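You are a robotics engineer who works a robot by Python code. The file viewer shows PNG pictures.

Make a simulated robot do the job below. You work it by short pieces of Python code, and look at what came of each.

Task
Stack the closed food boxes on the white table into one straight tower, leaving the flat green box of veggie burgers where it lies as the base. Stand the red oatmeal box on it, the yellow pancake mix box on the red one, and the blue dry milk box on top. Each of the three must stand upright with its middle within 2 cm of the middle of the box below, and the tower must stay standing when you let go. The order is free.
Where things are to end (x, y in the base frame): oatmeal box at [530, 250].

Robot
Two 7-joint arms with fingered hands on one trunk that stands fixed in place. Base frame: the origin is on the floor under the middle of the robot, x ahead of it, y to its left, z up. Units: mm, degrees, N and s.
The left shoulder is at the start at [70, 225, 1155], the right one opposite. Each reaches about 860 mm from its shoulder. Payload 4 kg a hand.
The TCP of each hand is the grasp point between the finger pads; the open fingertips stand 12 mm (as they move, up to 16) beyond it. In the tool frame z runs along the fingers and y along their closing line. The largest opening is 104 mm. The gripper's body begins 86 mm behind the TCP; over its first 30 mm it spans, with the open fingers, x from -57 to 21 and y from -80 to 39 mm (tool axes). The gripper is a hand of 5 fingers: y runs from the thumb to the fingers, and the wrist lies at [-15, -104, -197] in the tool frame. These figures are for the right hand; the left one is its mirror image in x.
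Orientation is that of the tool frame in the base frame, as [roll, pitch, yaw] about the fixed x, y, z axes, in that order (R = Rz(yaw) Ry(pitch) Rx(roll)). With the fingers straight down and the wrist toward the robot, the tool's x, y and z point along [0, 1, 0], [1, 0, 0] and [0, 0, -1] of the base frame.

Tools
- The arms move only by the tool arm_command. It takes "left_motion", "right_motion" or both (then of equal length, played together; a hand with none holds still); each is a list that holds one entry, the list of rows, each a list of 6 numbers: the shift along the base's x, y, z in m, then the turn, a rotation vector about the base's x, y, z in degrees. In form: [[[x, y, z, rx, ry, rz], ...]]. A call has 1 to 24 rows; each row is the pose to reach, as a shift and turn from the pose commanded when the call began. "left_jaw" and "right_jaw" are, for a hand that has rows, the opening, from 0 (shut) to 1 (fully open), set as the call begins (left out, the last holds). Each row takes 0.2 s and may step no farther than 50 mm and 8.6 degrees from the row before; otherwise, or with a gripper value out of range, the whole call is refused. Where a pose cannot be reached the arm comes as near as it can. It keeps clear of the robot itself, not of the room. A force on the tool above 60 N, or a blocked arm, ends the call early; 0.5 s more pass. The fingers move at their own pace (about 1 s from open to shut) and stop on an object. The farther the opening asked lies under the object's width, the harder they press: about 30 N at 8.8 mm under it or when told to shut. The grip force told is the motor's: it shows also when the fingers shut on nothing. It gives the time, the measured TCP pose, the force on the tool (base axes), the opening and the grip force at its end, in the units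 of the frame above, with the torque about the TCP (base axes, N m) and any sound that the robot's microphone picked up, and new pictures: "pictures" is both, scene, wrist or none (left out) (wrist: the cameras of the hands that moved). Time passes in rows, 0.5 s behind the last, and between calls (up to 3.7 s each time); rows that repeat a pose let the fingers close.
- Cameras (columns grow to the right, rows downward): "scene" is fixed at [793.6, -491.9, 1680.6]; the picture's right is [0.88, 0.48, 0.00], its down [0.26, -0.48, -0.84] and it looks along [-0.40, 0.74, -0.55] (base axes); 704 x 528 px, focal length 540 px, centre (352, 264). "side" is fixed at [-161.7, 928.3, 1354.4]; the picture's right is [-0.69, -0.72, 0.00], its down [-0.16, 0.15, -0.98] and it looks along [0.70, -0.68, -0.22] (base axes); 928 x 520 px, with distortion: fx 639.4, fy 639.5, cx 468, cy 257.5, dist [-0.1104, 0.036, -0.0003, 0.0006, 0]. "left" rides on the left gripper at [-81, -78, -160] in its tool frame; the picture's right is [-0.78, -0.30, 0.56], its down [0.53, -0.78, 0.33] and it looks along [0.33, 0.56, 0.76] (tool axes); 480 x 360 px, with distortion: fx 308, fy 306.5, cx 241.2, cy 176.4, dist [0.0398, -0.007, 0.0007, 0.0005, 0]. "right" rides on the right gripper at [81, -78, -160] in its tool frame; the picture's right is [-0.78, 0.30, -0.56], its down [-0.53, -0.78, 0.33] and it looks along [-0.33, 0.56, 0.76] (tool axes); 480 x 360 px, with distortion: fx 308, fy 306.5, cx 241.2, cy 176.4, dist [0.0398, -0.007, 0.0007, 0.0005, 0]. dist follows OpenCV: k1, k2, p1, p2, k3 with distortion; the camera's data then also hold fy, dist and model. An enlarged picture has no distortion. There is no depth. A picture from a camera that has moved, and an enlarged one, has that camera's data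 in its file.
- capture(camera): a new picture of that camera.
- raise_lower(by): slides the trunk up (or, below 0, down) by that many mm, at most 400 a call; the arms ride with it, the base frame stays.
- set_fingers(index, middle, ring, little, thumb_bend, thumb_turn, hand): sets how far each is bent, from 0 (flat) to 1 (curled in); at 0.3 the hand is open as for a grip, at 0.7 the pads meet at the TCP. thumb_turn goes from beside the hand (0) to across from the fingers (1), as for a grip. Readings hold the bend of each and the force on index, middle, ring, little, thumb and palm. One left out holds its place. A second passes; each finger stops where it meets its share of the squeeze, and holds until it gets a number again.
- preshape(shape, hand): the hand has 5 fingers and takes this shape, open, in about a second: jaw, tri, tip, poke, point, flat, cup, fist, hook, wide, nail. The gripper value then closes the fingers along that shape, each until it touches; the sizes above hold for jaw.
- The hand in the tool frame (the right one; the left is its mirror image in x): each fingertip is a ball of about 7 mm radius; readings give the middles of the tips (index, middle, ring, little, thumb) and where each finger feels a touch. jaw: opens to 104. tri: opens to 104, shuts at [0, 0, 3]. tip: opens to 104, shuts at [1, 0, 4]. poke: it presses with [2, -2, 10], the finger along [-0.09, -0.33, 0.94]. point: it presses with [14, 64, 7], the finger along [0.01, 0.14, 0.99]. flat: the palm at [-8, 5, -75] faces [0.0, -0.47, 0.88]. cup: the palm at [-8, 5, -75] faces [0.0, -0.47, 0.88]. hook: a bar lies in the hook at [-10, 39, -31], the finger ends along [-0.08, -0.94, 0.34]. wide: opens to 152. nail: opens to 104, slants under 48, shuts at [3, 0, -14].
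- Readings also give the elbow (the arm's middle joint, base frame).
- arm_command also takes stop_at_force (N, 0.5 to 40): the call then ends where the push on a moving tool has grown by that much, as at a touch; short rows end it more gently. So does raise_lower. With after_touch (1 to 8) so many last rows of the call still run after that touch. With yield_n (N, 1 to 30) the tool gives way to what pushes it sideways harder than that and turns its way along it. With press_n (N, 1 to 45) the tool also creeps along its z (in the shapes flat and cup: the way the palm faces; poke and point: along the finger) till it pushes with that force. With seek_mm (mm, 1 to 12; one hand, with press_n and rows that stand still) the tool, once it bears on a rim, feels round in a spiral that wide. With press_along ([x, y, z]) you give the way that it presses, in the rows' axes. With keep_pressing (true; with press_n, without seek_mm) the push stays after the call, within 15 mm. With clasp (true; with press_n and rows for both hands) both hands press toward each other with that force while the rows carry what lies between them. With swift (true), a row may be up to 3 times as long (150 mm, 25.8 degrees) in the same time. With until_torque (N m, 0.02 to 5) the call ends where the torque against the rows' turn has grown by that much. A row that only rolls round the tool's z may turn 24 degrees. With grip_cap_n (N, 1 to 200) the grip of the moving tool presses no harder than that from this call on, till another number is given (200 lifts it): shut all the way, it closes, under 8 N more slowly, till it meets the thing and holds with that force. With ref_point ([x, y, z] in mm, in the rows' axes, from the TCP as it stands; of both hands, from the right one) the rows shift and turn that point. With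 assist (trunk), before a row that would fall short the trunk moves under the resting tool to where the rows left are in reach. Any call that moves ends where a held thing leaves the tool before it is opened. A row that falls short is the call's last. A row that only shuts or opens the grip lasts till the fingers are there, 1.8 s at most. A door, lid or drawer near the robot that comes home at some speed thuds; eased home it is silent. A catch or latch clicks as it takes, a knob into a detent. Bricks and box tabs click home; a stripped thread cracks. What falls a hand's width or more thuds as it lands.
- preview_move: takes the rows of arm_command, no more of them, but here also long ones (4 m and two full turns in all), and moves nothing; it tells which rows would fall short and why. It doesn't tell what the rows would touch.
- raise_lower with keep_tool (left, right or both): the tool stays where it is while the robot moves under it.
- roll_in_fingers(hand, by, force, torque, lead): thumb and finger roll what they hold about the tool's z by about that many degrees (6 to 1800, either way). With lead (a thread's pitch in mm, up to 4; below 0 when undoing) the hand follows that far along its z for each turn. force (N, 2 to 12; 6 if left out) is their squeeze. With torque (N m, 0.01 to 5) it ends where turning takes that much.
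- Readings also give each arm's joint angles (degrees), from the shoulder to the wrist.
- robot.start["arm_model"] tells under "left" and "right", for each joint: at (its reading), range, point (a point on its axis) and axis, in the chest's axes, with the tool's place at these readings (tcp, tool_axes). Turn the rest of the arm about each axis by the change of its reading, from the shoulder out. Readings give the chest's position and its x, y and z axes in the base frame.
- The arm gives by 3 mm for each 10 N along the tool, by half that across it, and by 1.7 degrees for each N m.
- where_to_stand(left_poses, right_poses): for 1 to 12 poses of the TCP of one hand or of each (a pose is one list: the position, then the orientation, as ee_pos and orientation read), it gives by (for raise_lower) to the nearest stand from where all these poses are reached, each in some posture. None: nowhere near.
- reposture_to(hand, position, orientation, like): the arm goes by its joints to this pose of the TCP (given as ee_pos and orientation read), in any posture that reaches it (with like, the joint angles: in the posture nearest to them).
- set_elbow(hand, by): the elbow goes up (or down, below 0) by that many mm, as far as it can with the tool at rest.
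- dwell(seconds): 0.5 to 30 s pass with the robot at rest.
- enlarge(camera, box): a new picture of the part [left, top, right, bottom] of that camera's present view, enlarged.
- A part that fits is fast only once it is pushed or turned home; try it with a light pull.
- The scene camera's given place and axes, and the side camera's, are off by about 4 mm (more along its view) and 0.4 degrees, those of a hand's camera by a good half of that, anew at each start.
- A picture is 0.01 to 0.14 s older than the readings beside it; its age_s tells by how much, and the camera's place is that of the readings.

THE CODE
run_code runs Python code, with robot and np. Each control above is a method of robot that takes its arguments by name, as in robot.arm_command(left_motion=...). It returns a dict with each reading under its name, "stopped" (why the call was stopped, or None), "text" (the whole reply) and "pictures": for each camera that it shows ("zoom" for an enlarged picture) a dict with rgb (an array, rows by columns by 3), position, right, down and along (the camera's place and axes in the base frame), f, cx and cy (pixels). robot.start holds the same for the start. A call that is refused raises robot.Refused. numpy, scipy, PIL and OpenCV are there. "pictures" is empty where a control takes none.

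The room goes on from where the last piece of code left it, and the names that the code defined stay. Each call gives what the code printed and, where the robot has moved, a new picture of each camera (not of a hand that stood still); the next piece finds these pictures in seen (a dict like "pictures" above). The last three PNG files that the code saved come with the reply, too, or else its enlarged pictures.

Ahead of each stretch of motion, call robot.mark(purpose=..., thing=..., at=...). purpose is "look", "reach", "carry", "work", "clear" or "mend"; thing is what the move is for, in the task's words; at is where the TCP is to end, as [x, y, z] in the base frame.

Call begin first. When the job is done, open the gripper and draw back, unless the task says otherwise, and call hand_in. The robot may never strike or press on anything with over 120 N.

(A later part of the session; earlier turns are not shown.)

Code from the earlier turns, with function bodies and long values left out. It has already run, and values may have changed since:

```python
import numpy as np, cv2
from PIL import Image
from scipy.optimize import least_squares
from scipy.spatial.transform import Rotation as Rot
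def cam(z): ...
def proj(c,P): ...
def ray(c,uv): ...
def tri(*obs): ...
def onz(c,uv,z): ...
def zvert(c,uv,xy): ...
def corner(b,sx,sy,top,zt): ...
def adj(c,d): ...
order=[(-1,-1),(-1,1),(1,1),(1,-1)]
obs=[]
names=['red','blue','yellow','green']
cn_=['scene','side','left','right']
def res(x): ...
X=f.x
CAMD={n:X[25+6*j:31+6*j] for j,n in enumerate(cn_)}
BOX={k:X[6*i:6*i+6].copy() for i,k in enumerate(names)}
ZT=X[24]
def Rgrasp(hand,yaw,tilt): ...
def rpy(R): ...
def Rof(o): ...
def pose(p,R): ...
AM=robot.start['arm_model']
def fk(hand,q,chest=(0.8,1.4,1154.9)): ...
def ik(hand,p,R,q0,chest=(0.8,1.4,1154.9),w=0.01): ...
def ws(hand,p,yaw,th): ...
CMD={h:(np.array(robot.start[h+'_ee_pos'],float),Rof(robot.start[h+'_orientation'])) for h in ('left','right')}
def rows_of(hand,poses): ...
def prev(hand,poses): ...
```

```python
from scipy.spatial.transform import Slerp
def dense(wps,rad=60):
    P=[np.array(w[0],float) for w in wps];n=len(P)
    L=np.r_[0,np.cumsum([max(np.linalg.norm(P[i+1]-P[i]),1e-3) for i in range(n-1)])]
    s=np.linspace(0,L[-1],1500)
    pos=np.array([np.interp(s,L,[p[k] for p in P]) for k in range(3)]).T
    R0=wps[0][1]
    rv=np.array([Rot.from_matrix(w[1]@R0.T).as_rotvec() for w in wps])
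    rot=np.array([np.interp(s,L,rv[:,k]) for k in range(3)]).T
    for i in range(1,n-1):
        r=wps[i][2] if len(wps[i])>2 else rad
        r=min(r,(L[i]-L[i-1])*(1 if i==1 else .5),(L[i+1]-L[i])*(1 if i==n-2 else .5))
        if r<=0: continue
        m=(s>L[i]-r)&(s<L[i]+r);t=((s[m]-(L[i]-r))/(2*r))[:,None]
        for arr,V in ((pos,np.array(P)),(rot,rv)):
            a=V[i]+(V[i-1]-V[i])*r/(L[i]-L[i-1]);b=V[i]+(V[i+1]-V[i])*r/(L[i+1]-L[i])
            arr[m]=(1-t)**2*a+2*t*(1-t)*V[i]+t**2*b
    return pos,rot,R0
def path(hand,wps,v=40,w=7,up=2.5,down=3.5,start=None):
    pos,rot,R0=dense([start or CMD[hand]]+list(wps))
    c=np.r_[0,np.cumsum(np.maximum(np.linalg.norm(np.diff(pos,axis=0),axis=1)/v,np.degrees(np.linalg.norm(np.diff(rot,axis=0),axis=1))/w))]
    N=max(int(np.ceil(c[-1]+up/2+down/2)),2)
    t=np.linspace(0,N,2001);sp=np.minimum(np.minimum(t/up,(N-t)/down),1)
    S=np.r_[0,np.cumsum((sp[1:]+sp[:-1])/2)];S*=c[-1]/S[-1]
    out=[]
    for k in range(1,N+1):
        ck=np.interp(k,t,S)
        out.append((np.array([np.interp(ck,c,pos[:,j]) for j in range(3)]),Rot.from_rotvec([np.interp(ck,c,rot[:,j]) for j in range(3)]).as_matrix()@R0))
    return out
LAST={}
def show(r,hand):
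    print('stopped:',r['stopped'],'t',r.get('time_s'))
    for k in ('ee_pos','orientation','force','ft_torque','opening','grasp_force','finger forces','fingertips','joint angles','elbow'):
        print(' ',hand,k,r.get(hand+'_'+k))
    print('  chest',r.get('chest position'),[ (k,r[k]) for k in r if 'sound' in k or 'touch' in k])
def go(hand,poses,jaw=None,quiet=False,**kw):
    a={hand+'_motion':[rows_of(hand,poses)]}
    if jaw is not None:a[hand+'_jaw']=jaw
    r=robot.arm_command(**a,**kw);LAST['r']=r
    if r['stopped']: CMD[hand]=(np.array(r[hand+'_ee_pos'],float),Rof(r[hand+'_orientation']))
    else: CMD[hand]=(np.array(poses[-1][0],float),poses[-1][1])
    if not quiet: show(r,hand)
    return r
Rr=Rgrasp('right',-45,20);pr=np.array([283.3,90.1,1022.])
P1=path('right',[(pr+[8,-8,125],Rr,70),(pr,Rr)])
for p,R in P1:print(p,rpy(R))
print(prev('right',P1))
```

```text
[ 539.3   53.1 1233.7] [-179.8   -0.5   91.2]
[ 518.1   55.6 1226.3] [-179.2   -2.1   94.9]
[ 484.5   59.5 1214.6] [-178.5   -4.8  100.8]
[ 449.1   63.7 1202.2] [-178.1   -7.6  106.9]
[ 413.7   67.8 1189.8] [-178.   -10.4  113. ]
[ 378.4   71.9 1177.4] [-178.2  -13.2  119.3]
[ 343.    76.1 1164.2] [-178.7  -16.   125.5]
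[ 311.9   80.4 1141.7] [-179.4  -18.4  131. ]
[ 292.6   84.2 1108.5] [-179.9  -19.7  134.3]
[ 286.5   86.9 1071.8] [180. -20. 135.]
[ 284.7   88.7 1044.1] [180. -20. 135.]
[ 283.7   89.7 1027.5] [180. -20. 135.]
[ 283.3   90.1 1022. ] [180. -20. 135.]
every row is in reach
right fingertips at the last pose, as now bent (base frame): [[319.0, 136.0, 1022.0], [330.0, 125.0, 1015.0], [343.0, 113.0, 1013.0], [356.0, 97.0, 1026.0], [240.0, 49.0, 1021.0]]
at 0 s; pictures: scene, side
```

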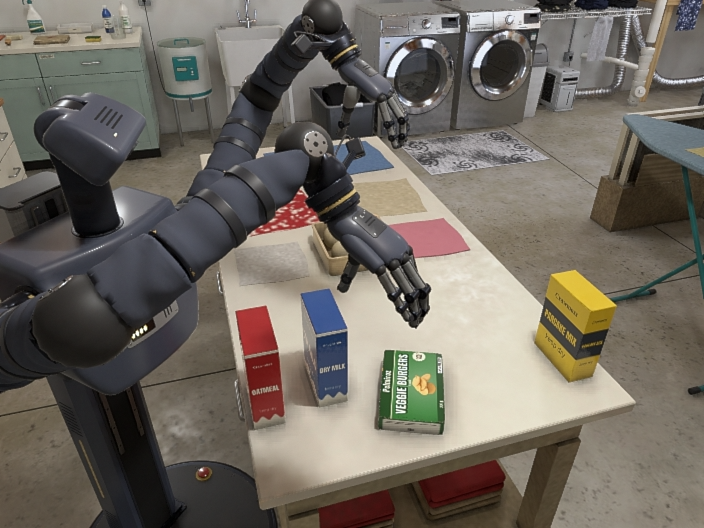

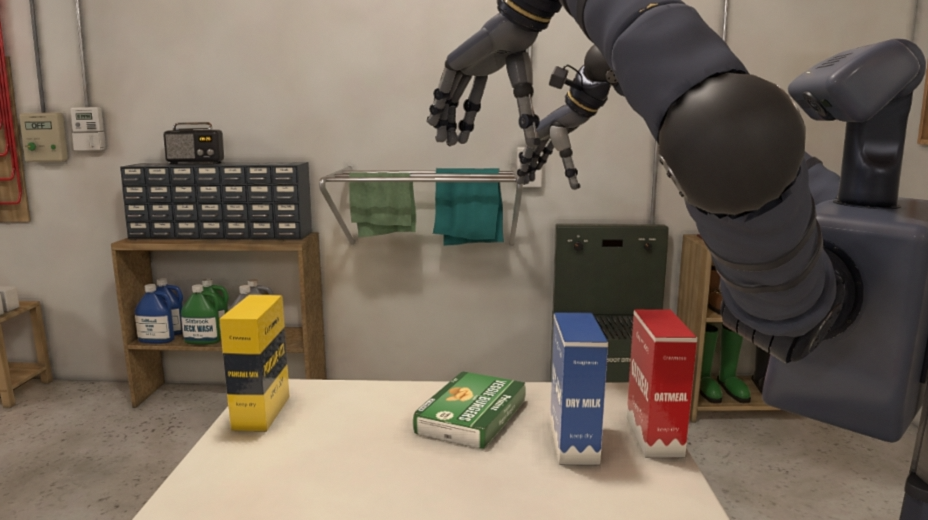

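```python
robot.mark(purpose='reach',thing='red oatmeal box',at=pr.tolist())
r=go('right',P1)
print(r['text'])
```

```text
stopped: None t 3.0
  right ee_pos [284.8, 89.5, 1023.4]
  right orientation [179.9, -20.0, 135.1]
  right force [0.1, 0.1, 0.7]
  right ft_torque [0.02, -0.04, 0.03]
  right opening 103.6
  right grasp_force 0.1
  right finger forces [0.0, 0.0, 0.0, 0.1, 0.0, 0.0]
  right fingertips [[5.5, 57.7, 2.6], [-10.7, 58.3, 3.9], [-28.2, 58.8, -0.3], [-43.8, 57.6, -19.2], [-0.3, -58.8, 2.0]]
  right joint angles [92.9, 21.9, -80.7, 136.7, -111.7, 66.9, -97.8]
  right elbow [381.2, -328.3, 1171.4]
  chest [-0.1, 1.0, 1152.4] []
time_s: 3.0
left_ee_pos: [356.5, 386.9, 1325.5]
left_orientation: [-179.9, 0.0, 90.0]
left_force: [0.7, 0.6, -0.2]
left_ft_torque: [0.04, 0.0, 0.01]
left_opening: 103.4
left_grasp_force: 0.0
left_shape: jaw
left_bend: [0.3, 0.3, 0.3, 0.3, 0.3, 0.97]
left_finger forces: [0.0, 0.1, 0.0, 0.1, 0.1, 0.0]
left_fingertips: [[-6.4, 58.3, 3.2], [11.1, 59.5, 4.4], [27.9, 59.8, 0.5], [43.4, 57.1, -18.8], [-0.2, -59.3, 1.9]]
left_joint angles: [19.6, 122.7, 26.4, 98.5, 121.6, -90.7, 21.2]
left_elbow: [27.2, 495.5, 1335.7]
right_ee_pos: [284.8, 89.5, 1023.4]
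right_orientation: [179.9, -20.0, 135.1]
right_force: [0.1, 0.1, 0.7]
right_ft_torque: [0.02, -0.04, 0.03]
right_opening: 103.6
right_grasp_force: 0.1
right_shape: jaw
right_bend: [0.3, 0.3, 0.3, 0.3, 0.3, 0.97]
right_finger forces: [0.0, 0.0, 0.0, 0.1, 0.0, 0.0]
right_fingertips: [[5.5, 57.7, 2.6], [-10.7, 58.3, 3.9], [-28.2, 58.8, -0.3], [-43.8, 57.6, -19.2], [-0.3, -58.8, 2.0]]
right_joint angles: [92.9, 21.9, -80.7, 136.7, -111.7, 66.9, -97.8]
right_elbow: [381.2, -328.3, 1171.4]
right joints allow a turn about the tool's z of: [360.0, -40.0]
trunk travel left (down, up): [-650.0, 290.0]
chest position: [-0.1, 1.0, 1152.4]
chest axes: [[1.0, 0.0, -0.0001], [0.0, 1.0, -0.0001], [0.0001, 0.0001, 1.0]]
at 3 s; pictures: scene, right, side
```

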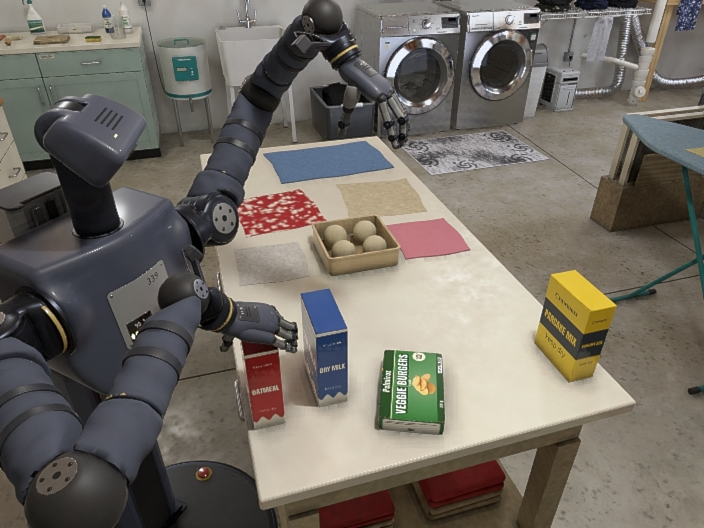

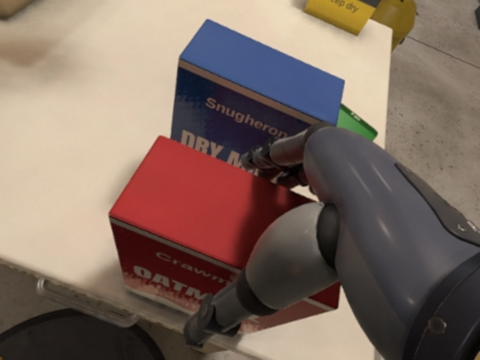

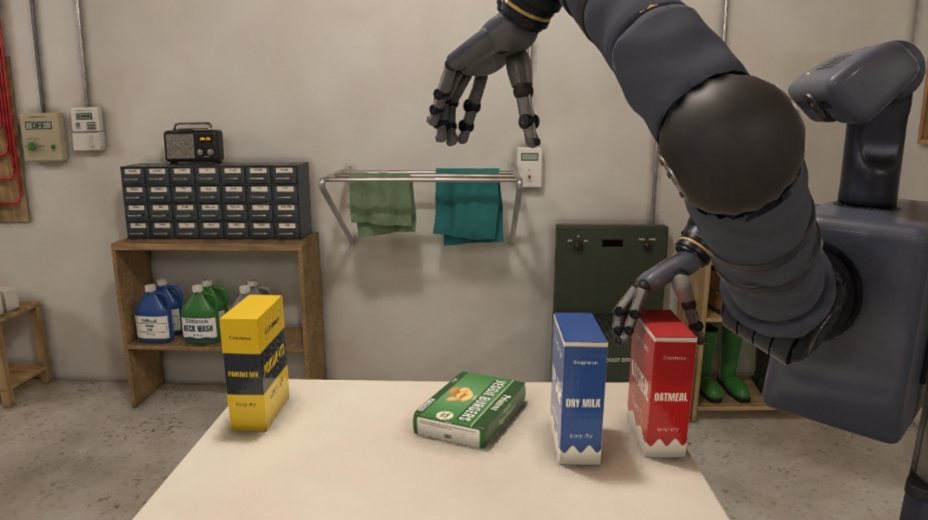

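```python
def corners(b,z0):
    return np.array([corner(b,sx,sy,t,z0) for t in (0,1) for sx,sy in order])
EDG=[(0,1),(1,2),(2,3),(3,0),(4,5),(5,6),(6,7),(7,4),(0,4),(1,5),(2,6),(3,7)]
def overlay(c,cn,Cs,fn,sc=2):
    im=cv2.resize(np.ascontiguousarray(c['rgb']),None,fx=sc,fy=sc,interpolation=cv2.INTER_CUBIC)
    ca=adj(c,CAMD[cn])
    for C in Cs:
        for a,b in EDG:
            uv=(proj(ca,np.linspace(C[a],C[b],8))+.5)*sc-.5
            cv2.polylines(im,[np.round(uv*16).astype(np.int32)],False,(0,255,255),1,cv2.LINE_AA,4)
    Image.fromarray(im).save(fn)
Cs=[corners(BOX[k],ZT) for k in names]
overlay(seen['right'],'right',Cs,'o1.png')
z=robot.enlarge(camera='side',box=[560,240,760,470]);overlay(cam(z),'side',Cs,'o2.png',1)
```

```text
at 3 s; pictures: o1.png, o2.png
```

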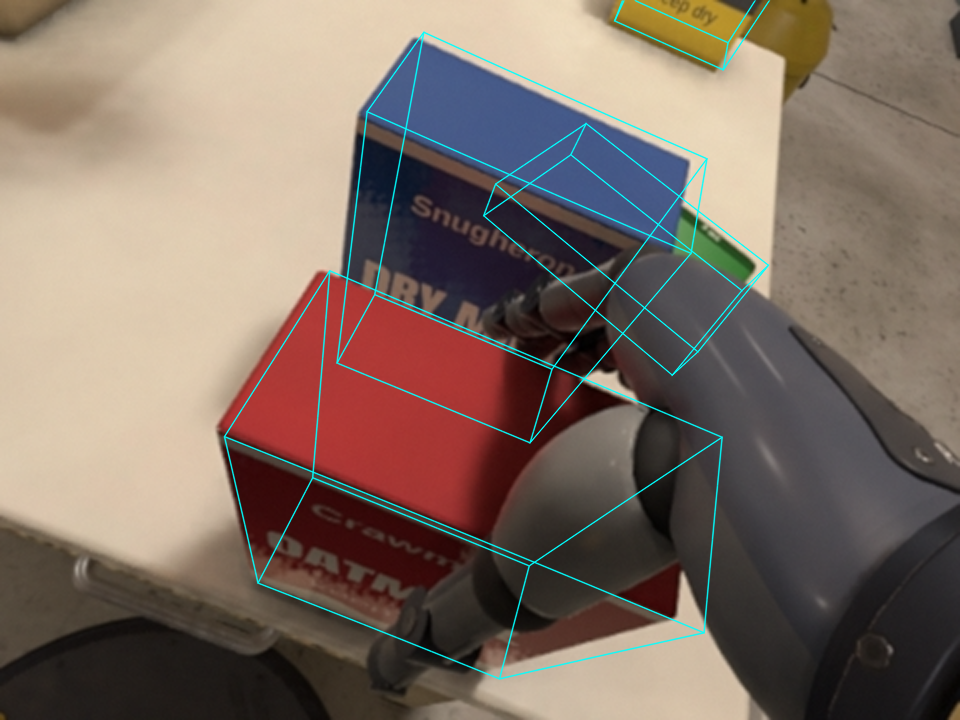

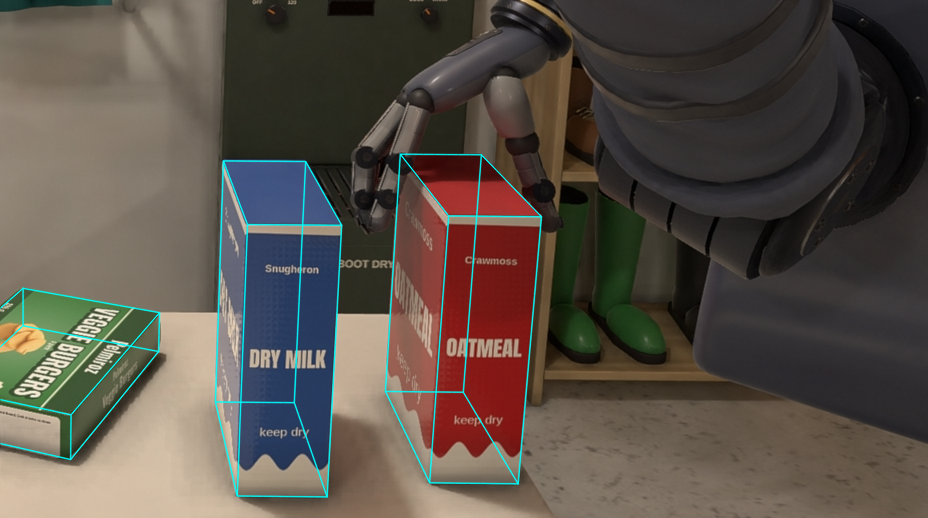

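```python
rc=seen['right']
Image.fromarray(cv2.resize(np.ascontiguousarray(rc['rgb']),None,fx=2,fy=2,interpolation=cv2.INTER_CUBIC)).save('o1.png')
h=lambda u,v:((u+.5)/2-.5,(v+.5)/2-.5)
for k,s,top,uv,w in [('red',(-1,1),1,h(318,271),1),('red',(-1,-1),1,h(219,429),1),('red',(1,1),0,h(678,614),1.5),('red',(-1,-1),0,h(256,576),2),
   ('blue',(-1,1),1,h(415,38),1),('blue',(-1,-1),1,h(358,114),1),('blue',(1,1),1,h(690,161),1),('green',(1,1),1,h(757,262),1.5),('yellow',(1,-1),0,h(716,70),2),('yellow',(-1,-1),0,h(609,18),2)]:
    obs.append(('right',rc,k,s,top,uv,w))
f=least_squares(res,X)
X2=f.x;sd=np.sqrt(np.diag(np.linalg.inv(f.jac.T@f.jac)))
for i,k in enumerate(names):print(k,X2[6*i:6*i+6],sd[6*i:6*i+6])
print('table',X2[24],sd[24]);print(np.round(X2[25:].reshape(4,6),2).tolist());print(f.cost*2,len(f.fun));print(f.fun[-44:])
```

```text
red [291.2  83.8 -46.3 150.9  57.3 183.7] [1.2 1.3 0.2 1.  0.5 0.9]
blue [364.2 196.3 -44.5 131.8  58.4 182.5] [1.2 1.4 0.2 0.9 0.5 0.8]
yellow [787.5 504.  -44.4 131.   59.  187. ] [2.2 1.9 0.2 0.8 0.5 0.8]
green [539.4 247.8 -67.2 183.5 119.4  29.7] [1.5 1.4 0.3 1.4 1.  0.9]
table 867.5616908946521 2.066342362397802
[[9.47, 10.75, -13.65, 0.73, -0.25, -0.62], [5.85, 5.85, -4.81, 0.54, -0.4, -0.08], [-0.68, -1.3, -0.04, 0.11, -0.11, -0.18], [2.01, -0.78, 0.13, 0.77, -0.4, 1.16]]
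2093.2506002213313 154
[  3.8  -0.2  -0.5   1.6 -35.6  -8.7   0.8   2.6   0.6  -0.7   1.6   1.    9.   -1.6   4.5  -1.1   1.5  -1.2   0.3   0.2   3.2   3.6  -2.7   2.4  -0.8  -2.1
   1.9   1.9  -1.    1.8  -1.3  -0.3  -0.4  -0.8  -0.    0.7  -0.7  -1.1   1.2  -0.5   0.    4.7  -2.4   7. ]
at 3 s; pictures: o1.png
```

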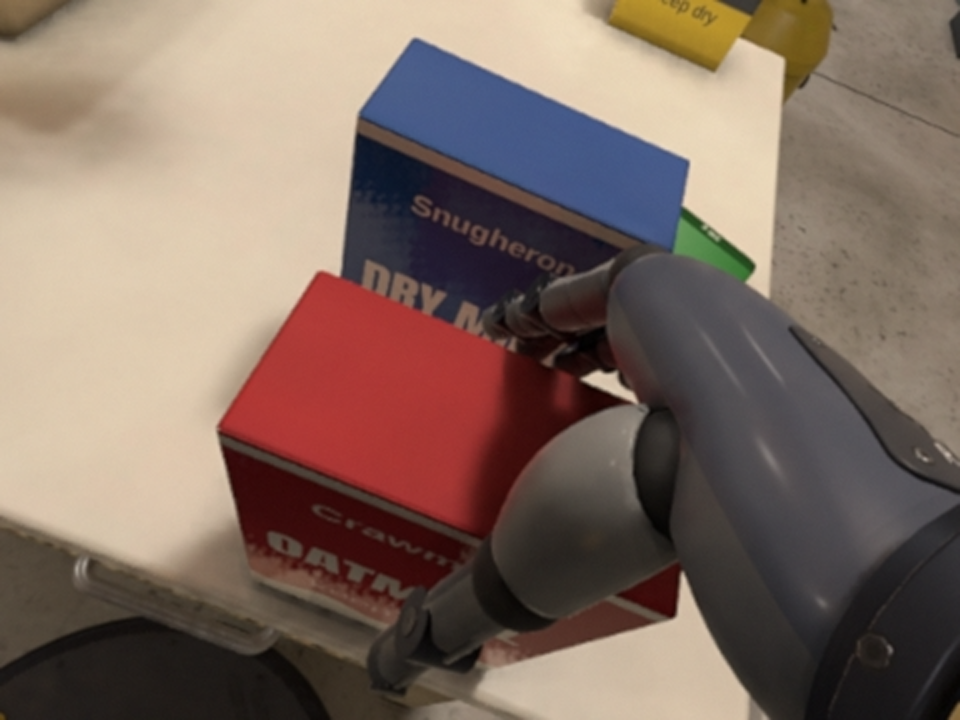

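```python
obs[-8]=('right',rc,'red',(1,-1),1,h(678,614),1)
f=least_squares(res,X)
X2=f.x;sd=np.sqrt(np.diag(np.linalg.inv(f.jac.T@f.jac)))
for i,k in enumerate(names):print(k,X2[6*i:6*i+6],sd[6*i:6*i+6])
print('table',X2[24],sd[24]);print(np.round(X2[25:].reshape(4,6),2).tolist());print(f.cost*2,len(f.fun));print(f.fun[-44:])
X=X2;BOX={k:X[6*i:6*i+6].copy() for i,k in enumerate(names)};ZT=X[24];CAMD={n:X[25+6*j:31+6*j] for j,n in enumerate(cn_)}
```

```text
red [281.3  92.4 -45.  129.8  58.3 187.3] [1.2 1.2 0.2 0.8 0.5 0.9]
blue [359.9 197.8 -45.  129.3  58.4 187.5] [1.2 1.4 0.2 0.9 0.5 0.8]
yellow [783.  501.4 -45.  129.3  58.7 188.3] [2.2 1.9 0.2 0.8 0.5 0.8]
green [532.8 246.4 -67.9 184.7 120.1  33.5] [1.5 1.4 0.3 1.4 1.  0.9]
table 860.0176737468577 2.089850135679799
[[0.3, -1.11, 0.86, 0.08, 0.13, 0.08], [0.37, 1.72, -2.97, -0.07, 0.11, -0.05], [1.51, 0.89, 0.58, -0.09, 0.2, 0.02], [0.59, -0.5, -6.9, -0.0, -0.05, 0.2]]
34.449272286762096 154
[ 0.9 -0.3 -0.4 -0.   0.   0.4 -0.4 -0.1 -0.4 -0.4  0.1  0.6  0.3 -0.4  0.7  0.6  0.1  0.1 -0.1  1.   0.1 -0.4  0.2  0.3  0.4  0.3  0.1  0.6 -0.6 -0.2  0.4
 -0.2  0.9  0.5  0.2 -0.5  1.2  0.1  0.4 -0.3 -2.5 -0.  -0.3  1.2]
at 3 s; pictures: none, as the robot has not moved
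```

```python
r=go('right',[CMD['right']],jaw=0,grip_cap_n=22)
print(r['text'])
z=robot.enlarge(camera='side',box=[560,240,760,470]);overlay(cam(z),'side',[corners(BOX['red'],ZT)],'o2.png',1)
overlay(robot.capture(camera='right')['pictures']['right'],'right',[corners(BOX['red'],ZT)],'o1.png')
```

```text
stopped: None t 4.9
  right ee_pos [285.2, 89.8, 1023.9]
  right orientation [179.9, -19.9, 135.2]
  right force [0.9, 0.4, 0.7]
  right ft_torque [-0.01, 0.02, 0.02]
  right opening 57.4
  right grasp_force 0.5
  right finger forces [0.7, 0.5, 0.2, 0.4, 0.7, 0.0]
  right fingertips [[5.5, 32.4, 4.0], [-11.7, 31.7, 4.2], [-27.7, 32.0, 0.1], [-42.6, 42.8, -12.2], [0.0, -41.5, 2.9]]
  right joint angles [93.0, 21.8, -80.6, 136.6, -111.6, 67.0, -97.9]
  right elbow [384.2, -330.3, 1172.7]
  chest [0.1, 1.2, 1152.4] [('right_touch', [[6.6, 26.0, 4.3], [-10.5, 26.1, 4.1], None, [-46.1, 24.1, -45.1], [0.1, -34.1, 3.0]])]
time_s: 4.9
left_ee_pos: [356.6, 387.2, 1325.4]
left_orientation: [-179.9, 0.0, 90.0]
left_force: [0.0, 0.3, -0.8]
left_mean force: [-0.04, 0.06, 0.21]
left_ft_torque: [0.04, 0.02, 0.01]
left_opening: 103.4
left_grasp_force: 0.1
left_shape: jaw
left_bend: [0.3, 0.3, 0.3, 0.3, 0.3, 0.97]
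left_finger forces: [0.0, 0.0, 0.0, 0.0, 0.0, 0.1]
left_fingertips: [[-6.4, 58.3, 3.2], [11.1, 59.5, 4.4], [27.9, 59.8, 0.5], [43.4, 57.1, -18.8], [-0.2, -59.3, 1.9]]
left_joint angles: [19.6, 122.7, 26.4, 98.5, 121.6, -90.7, 21.2]
left_elbow: [27.2, 495.5, 1335.7]
right_ee_pos: [285.2, 89.8, 1023.9]
right_orientation: [179.9, -19.9, 135.2]
right_force: [0.9, 0.4, 0.7]
right_mean force: [0.38, -0.05, 0.39]
right_ft_torque: [-0.01, 0.02, 0.02]
right_opening: 57.4
right_grasp_force: 0.5
right_shape: jaw
right_bend: [0.51, 0.51, 0.52, 0.44, 0.45, 0.99]
right_finger forces: [0.7, 0.5, 0.2, 0.4, 0.7, 0.0]
right_fingertips: [[5.5, 32.4, 4.0], [-11.7, 31.7, 4.2], [-27.7, 32.0, 0.1], [-42.6, 42.8, -12.2], [0.0, -41.5, 2.9]]
right_touch: [[6.6, 26.0, 4.3], [-10.5, 26.1, 4.1], -, [-46.1, 24.1, -45.1], [0.1, -34.1, 3.0]]
right_joint angles: [93.0, 21.8, -80.6, 136.6, -111.6, 67.0, -97.9]
right_elbow: [384.2, -330.3, 1172.7]
right joints allow a turn about the tool's z of: [360.0, -40.0]
trunk travel left (down, up): [-650.0, 290.0]
chest position: [0.1, 1.2, 1152.4]
chest axes: [[1.0, 0.0, -0.0002], [0.0, 1.0, -0.0004], [0.0002, 0.0004, 1.0]]
at 5 s; pictures: scene, right, side, o2.png, o1.png
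```

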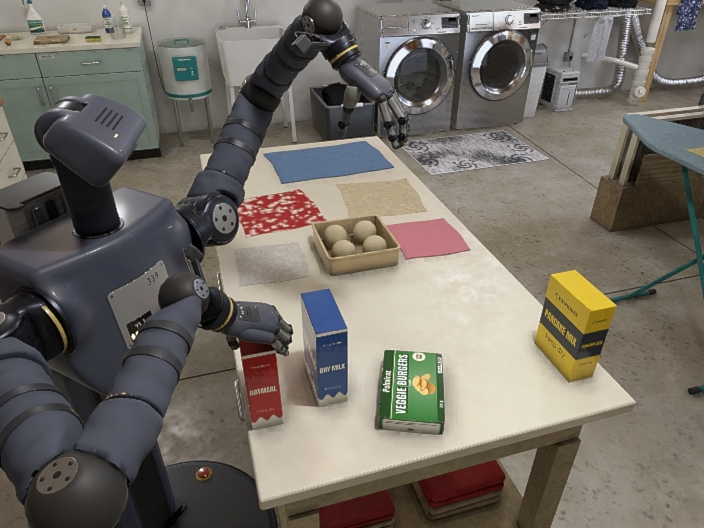

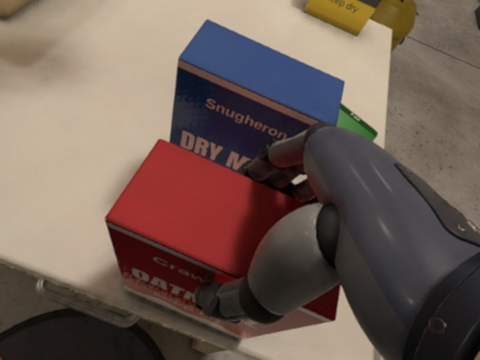

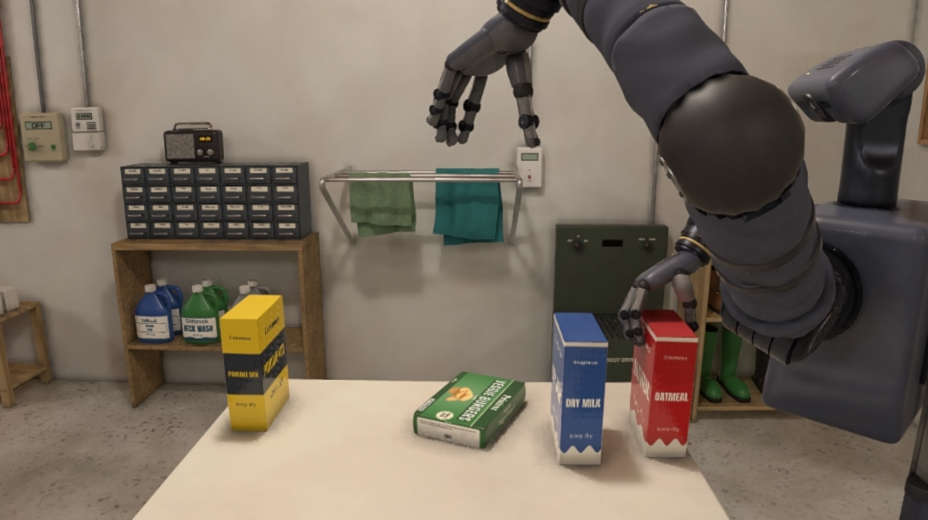

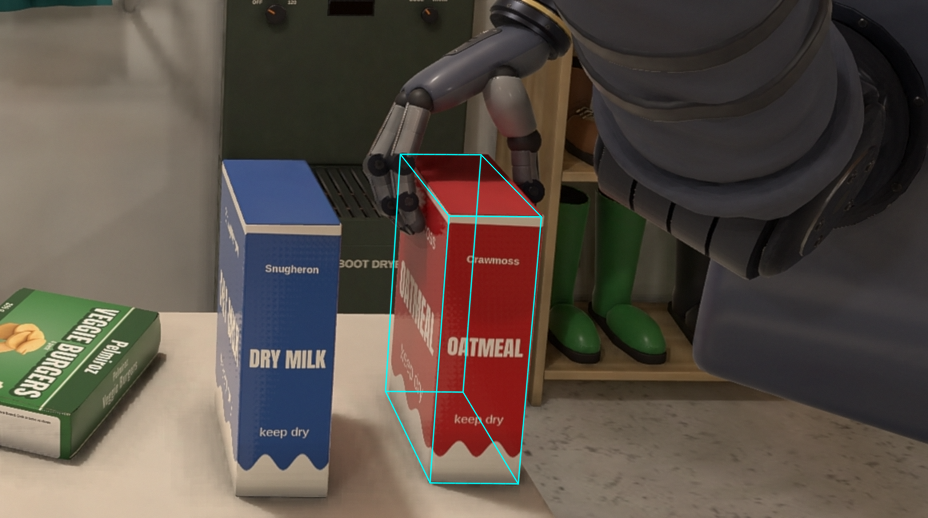

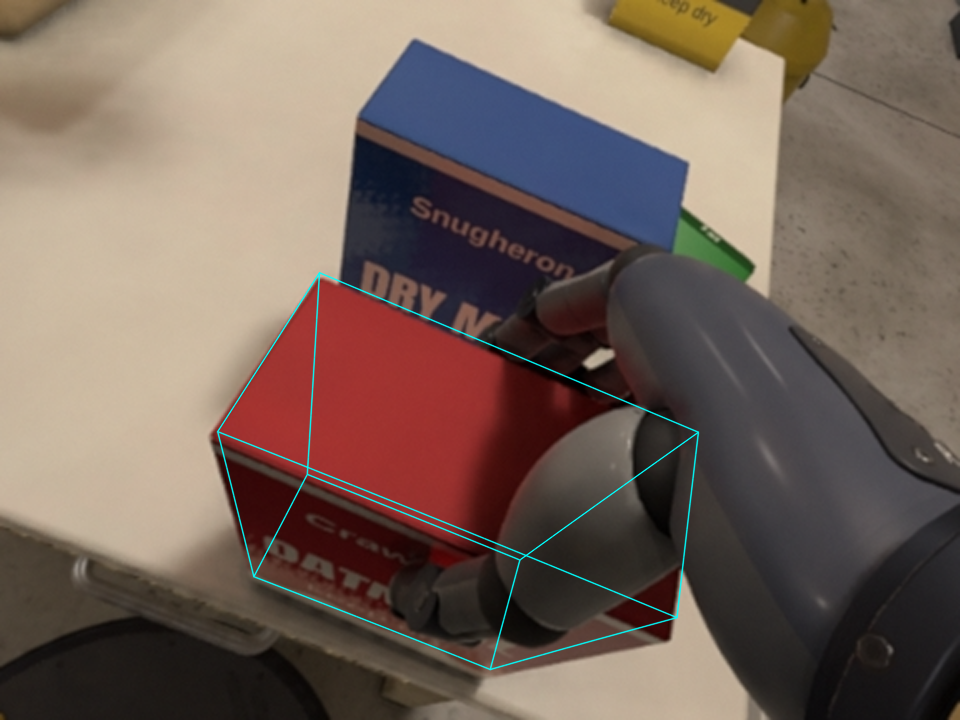

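```python
c=robot.capture(camera='right');print(c.keys());print(c['text'])
if 'right_grasp_force' not in c:
    r=robot.dwell(seconds=0.5);show(r,'right')
z=robot.enlarge(camera='side',box=[560,240,760,470]);overlay(cam(z),'side',[corners(BOX['red'],ZT)],'o2.png',1)
overlay(robot.capture(camera='right')['pictures']['right'],'right',[corners(BOX['red'],ZT)],'o1.png')
```

```text
dict_keys(['stopped', 'text', 'taken', 'pictures'])
taken
stopped: None t 5.4
  right ee_pos [284.9, 89.3, 1023.5]
  right orientation [180.0, -20.0, 135.3]
  right force [1.6, -0.8, 0.6]
  right ft_torque [-0.03, 0.09, 0.06]
  right opening 52.6
  right grasp_force 21.5
  right finger forces [9.0, 4.0, 2.0, 2.9, 17.4, 0.0]
  right fingertips [[5.8, 31.4, 4.2], [-11.3, 30.3, 3.0], [-27.3, 30.2, -0.1], [-41.3, 39.9, -11.9], [0.7, -38.4, 3.8]]
  right joint angles [92.9, 21.9, -80.7, 136.6, -111.5, 67.0, -98.0]
  right elbow [380.0, -329.4, 1172.5]
  chest [0.1, 1.0, 1152.4] [('right_touch', [[6.2, 26.3, 4.2], [-11.2, 25.6, 4.9], [-26.9, 25.1, 0.3], [-45.1, 23.6, -45.7], [0.9, -33.5, 2.6]])]
at 5 s; pictures: scene, right, side, o2.png, o1.png
```

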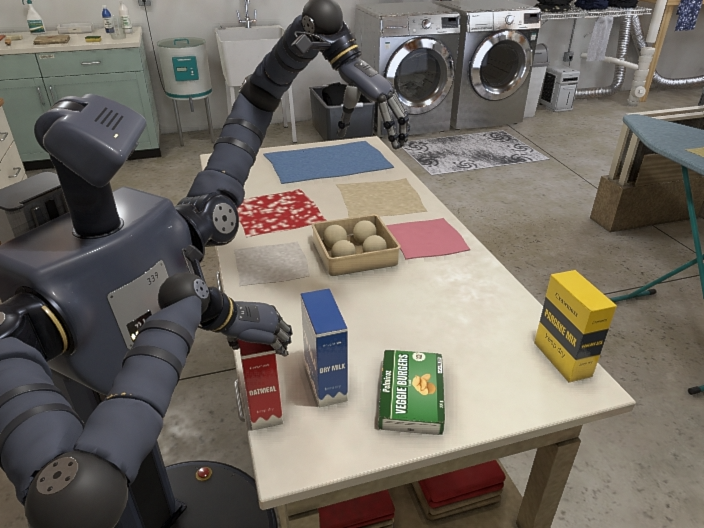

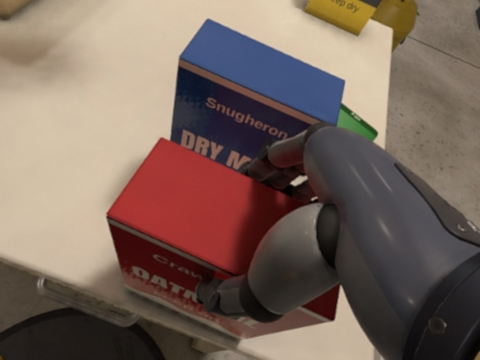

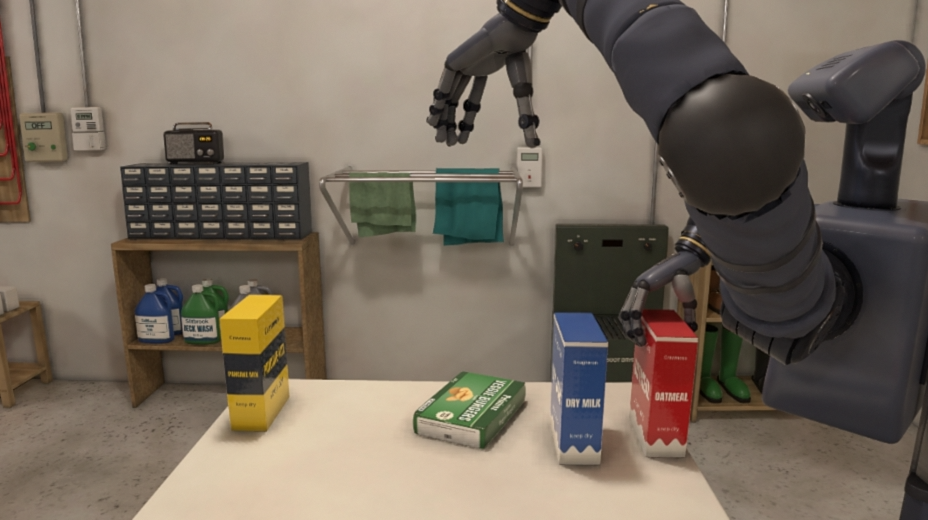

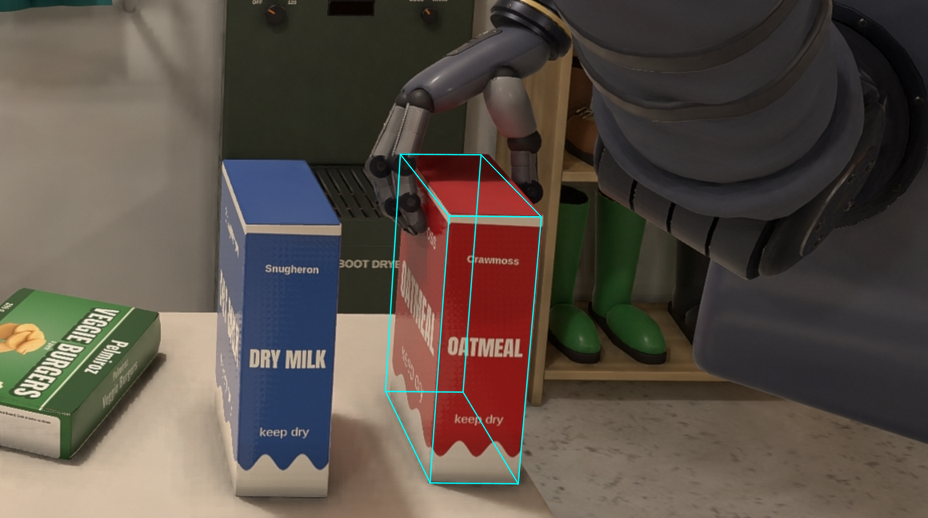

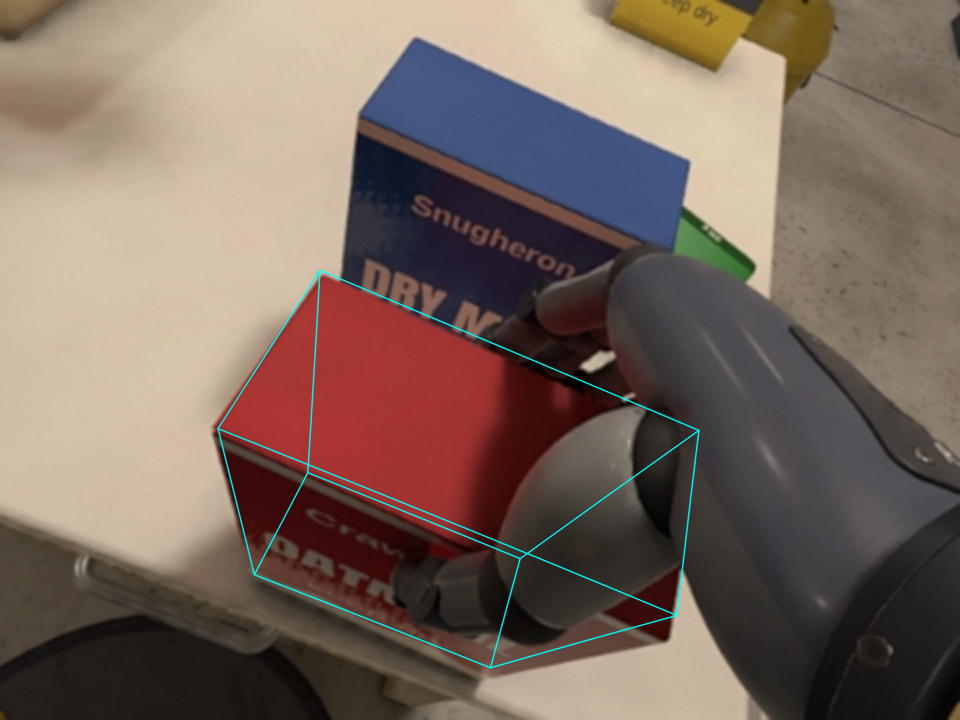

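```python
U=np.array([1,-1,0])/np.sqrt(2);V=np.array([1,1,0])/np.sqrt(2);Z=np.array([0,0,1.])
uvz=lambda u,v,z:u*U+v*V+z*Z
def meas(r,hand): return np.array(r[hand+'_ee_pos'],float),Rof(r[hand+'_orientation'])
def polyd(A,B):
    def pd(p,Q):
        return -cv2.pointPolygonTest(Q.astype(np.float32),(float(p[0]),float(p[1])),True)
    return min(min(pd(p,B) for p in A),min(pd(p,A) for p in B))
held=BOX['red'].copy();held[:2]-=4*V[:2];held[2]-=2.5
pm,Rm=meas(r,'right')
Cl=(corners(held,ZT)-pm)@Rm
TOW=np.array([532.,247.5]);YAW=-67.9
Rt=Rgrasp('right',YAW+2.5,20)
off=(Rt@Cl.mean(0))
pt=np.r_[TOW-off[:2],1023+33.5+25]
p0=CMD['right'][0]
P2=path('right',[(p0+[0,0,45],Rr,30),(uvz(285,285,1088),Rgrasp('right',-48,20),70),(uvz(285,480,1088),Rgrasp('right',-60,20),70),(pt,Rt)],v=34)
Bb=corners(BOX['blue'],ZT)[:4,:2]
for p,R in P2:
    C=Cl@R.T+p;print(p,rpy(R),'gap to blue',round(polyd(C[:4,:2],Bb)),'bottom',C[:,2].min().round(),'green gap',round(polyd(C[:4,:2],corners(BOX['green'],ZT)[:4,:2])))
print(prev('right',P2))
```

```text
[ 283.3   90.1 1028.6] [180. -20. 135.] gap to blue 73 bottom 865.0 green gap 186
[ 284.3   89.4 1048.1] [-180.  -20.  135.] gap to blue 73 bottom 885.0 green gap 186
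[ 300.8   77.  1069.5] [180.  -20.  134.6] gap to blue 70 bottom 906.0 green gap 177
[ 326.6   57.5 1074.6] [-180.   -20.   133.9] gap to blue 64 bottom 911.0 green gap 168
[ 352.7   38.1 1079.1] [180.  -20.  133.3] gap to blue 59 bottom 916.0 green gap 162
[ 382.    24.5 1083.4] [180.  -20.  132.2] gap to blue 47 bottom 920.0 green gap 148
[ 414.3   25.1 1086.6] [180.  -20.  130.5] gap to blue 37 bottom 923.0 green gap 122
[ 442.8   40.7 1087.9] [180.  -20.  128.5] gap to blue 38 bottom 924.0 green gap 89
[ 466.5   63.4 1088. ] [180.  -20.  126.5] gap to blue 32 bottom 925.0 green gap 55
[ 489.7   86.6 1088. ] [180.  -20.  124.5] gap to blue 30 bottom 925.0 green gap 22
[ 511.   111.5 1087.8] [-180.   -20.   122.4] gap to blue 27 bottom 924.0 green gap -10
[ 526.9  140.1 1087. ] [180.  -20.  120.4] gap to blue 41 bottom 924.0 green gap -32
[ 536.3  171.4 1085.7] [180.  -20.  118.4] gap to blue 65 bottom 922.0 green gap -55
[ 539.1  202.8 1084.1] [180.  -20.  116.7] gap to blue 82 bottom 921.0 green gap -48
[ 538.5  226.2 1082.6] [180.  -20.  115.5] gap to blue 90 bottom 919.0 green gap -39
[ 538.1  240.3 1081.8] [180.  -20.  114.8] gap to blue 95 bottom 918.0 green gap -31
[ 537.9  244.9 1081.5] [180.  -20.  114.6] gap to blue 97 bottom 918.0 green gap -29
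every row is in reach
right fingertips at the last pose, as now bent (base frame): [[562.0, 264.0, 1081.0], [569.0, 250.0, 1075.0], [575.0, 234.0, 1073.0], [591.0, 222.0, 1079.0], [502.0, 231.0, 1080.0]]
at 5 s; pictures: scene, side
```

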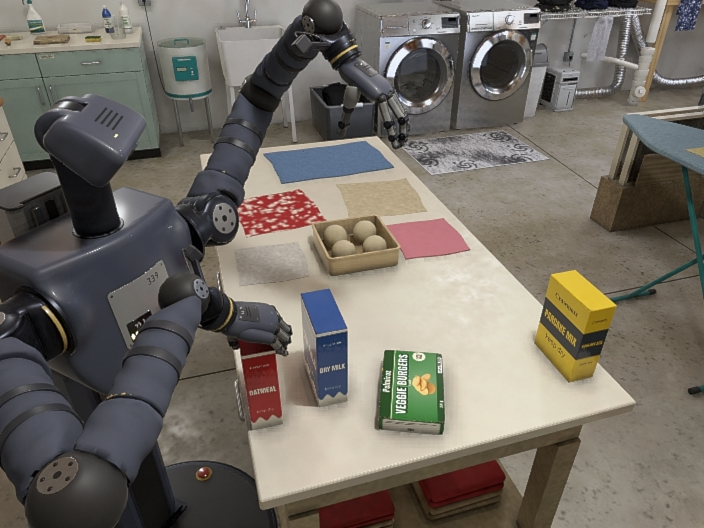

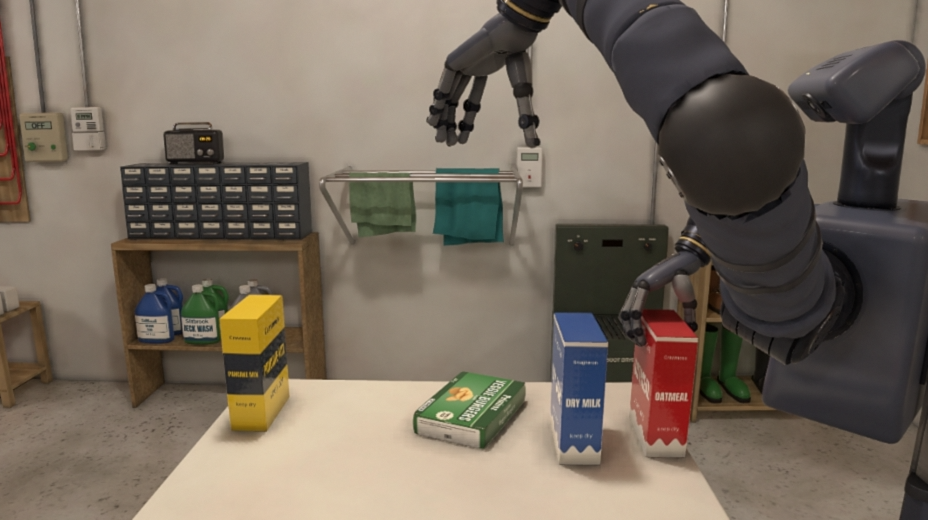

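```python
P2=path('right',[(p0+[0,0,45],Rr,30),(uvz(298,285,1092),Rgrasp('right',-48,20),70),(uvz(298,485,1092),Rgrasp('right',-60,20),70),(pt,Rt)],v=34)
print(min(polyd((Cl@R.T+p)[:4,:2],Bb) for p,R in P2),len(P2))
robot.mark(purpose='carry',thing='red oatmeal box',at=(pt-[0,0,25]).tolist())
r=go('right',P2)
pm,Rm=meas(r,'right');C=Cl@Rm.T+pm
G=corners(BOX['green'],ZT)
za=robot.enlarge(camera='side',box=[370,230,590,470]);overlay(cam(za),'side',[C,G],'o1.png',1)
zb=robot.enlarge(camera='scene',box=[330,230,510,450]);overlay(cam(zb),'scene',[C,G],'o2.png',1)
overlay(robot.capture(camera='right')['pictures']['right'],'right',[C,G],'o3.png')
```

```text
41.304327630637566 18
stopped: None t 10.1
  right ee_pos [537.0, 245.0, 1082.4]
  right orientation [-179.9, -19.9, 114.8]
  right force [-0.4, 0.3, -5.8]
  right ft_torque [-0.04, 0.0, -0.03]
  right opening 47.8
  right grasp_force 22.1
  right finger forces [11.6, 6.4, 3.0, 0.3, 21.4, 0.0]
  right fingertips [[6.3, 29.4, 3.2], [-11.5, 30.1, 4.1], [-27.6, 30.3, -1.0], [-43.8, 42.6, -12.0], [-1.8, -37.6, 3.4]]
  right joint angles [103.4, -6.4, -87.9, 69.6, -98.7, 59.0, -116.3]
  right elbow [389.0, -168.6, 1233.4]
  chest [1.4, 0.4, 1156.2] [('right_touch', [[6.2, 25.1, 4.3], [-11.1, 25.9, 4.3], [-27.9, 25.7, -0.2], None, [-0.7, -33.5, 2.7]])]
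at 10 s; pictures: scene, right, side, o1.png, o2.png, o3.png
```

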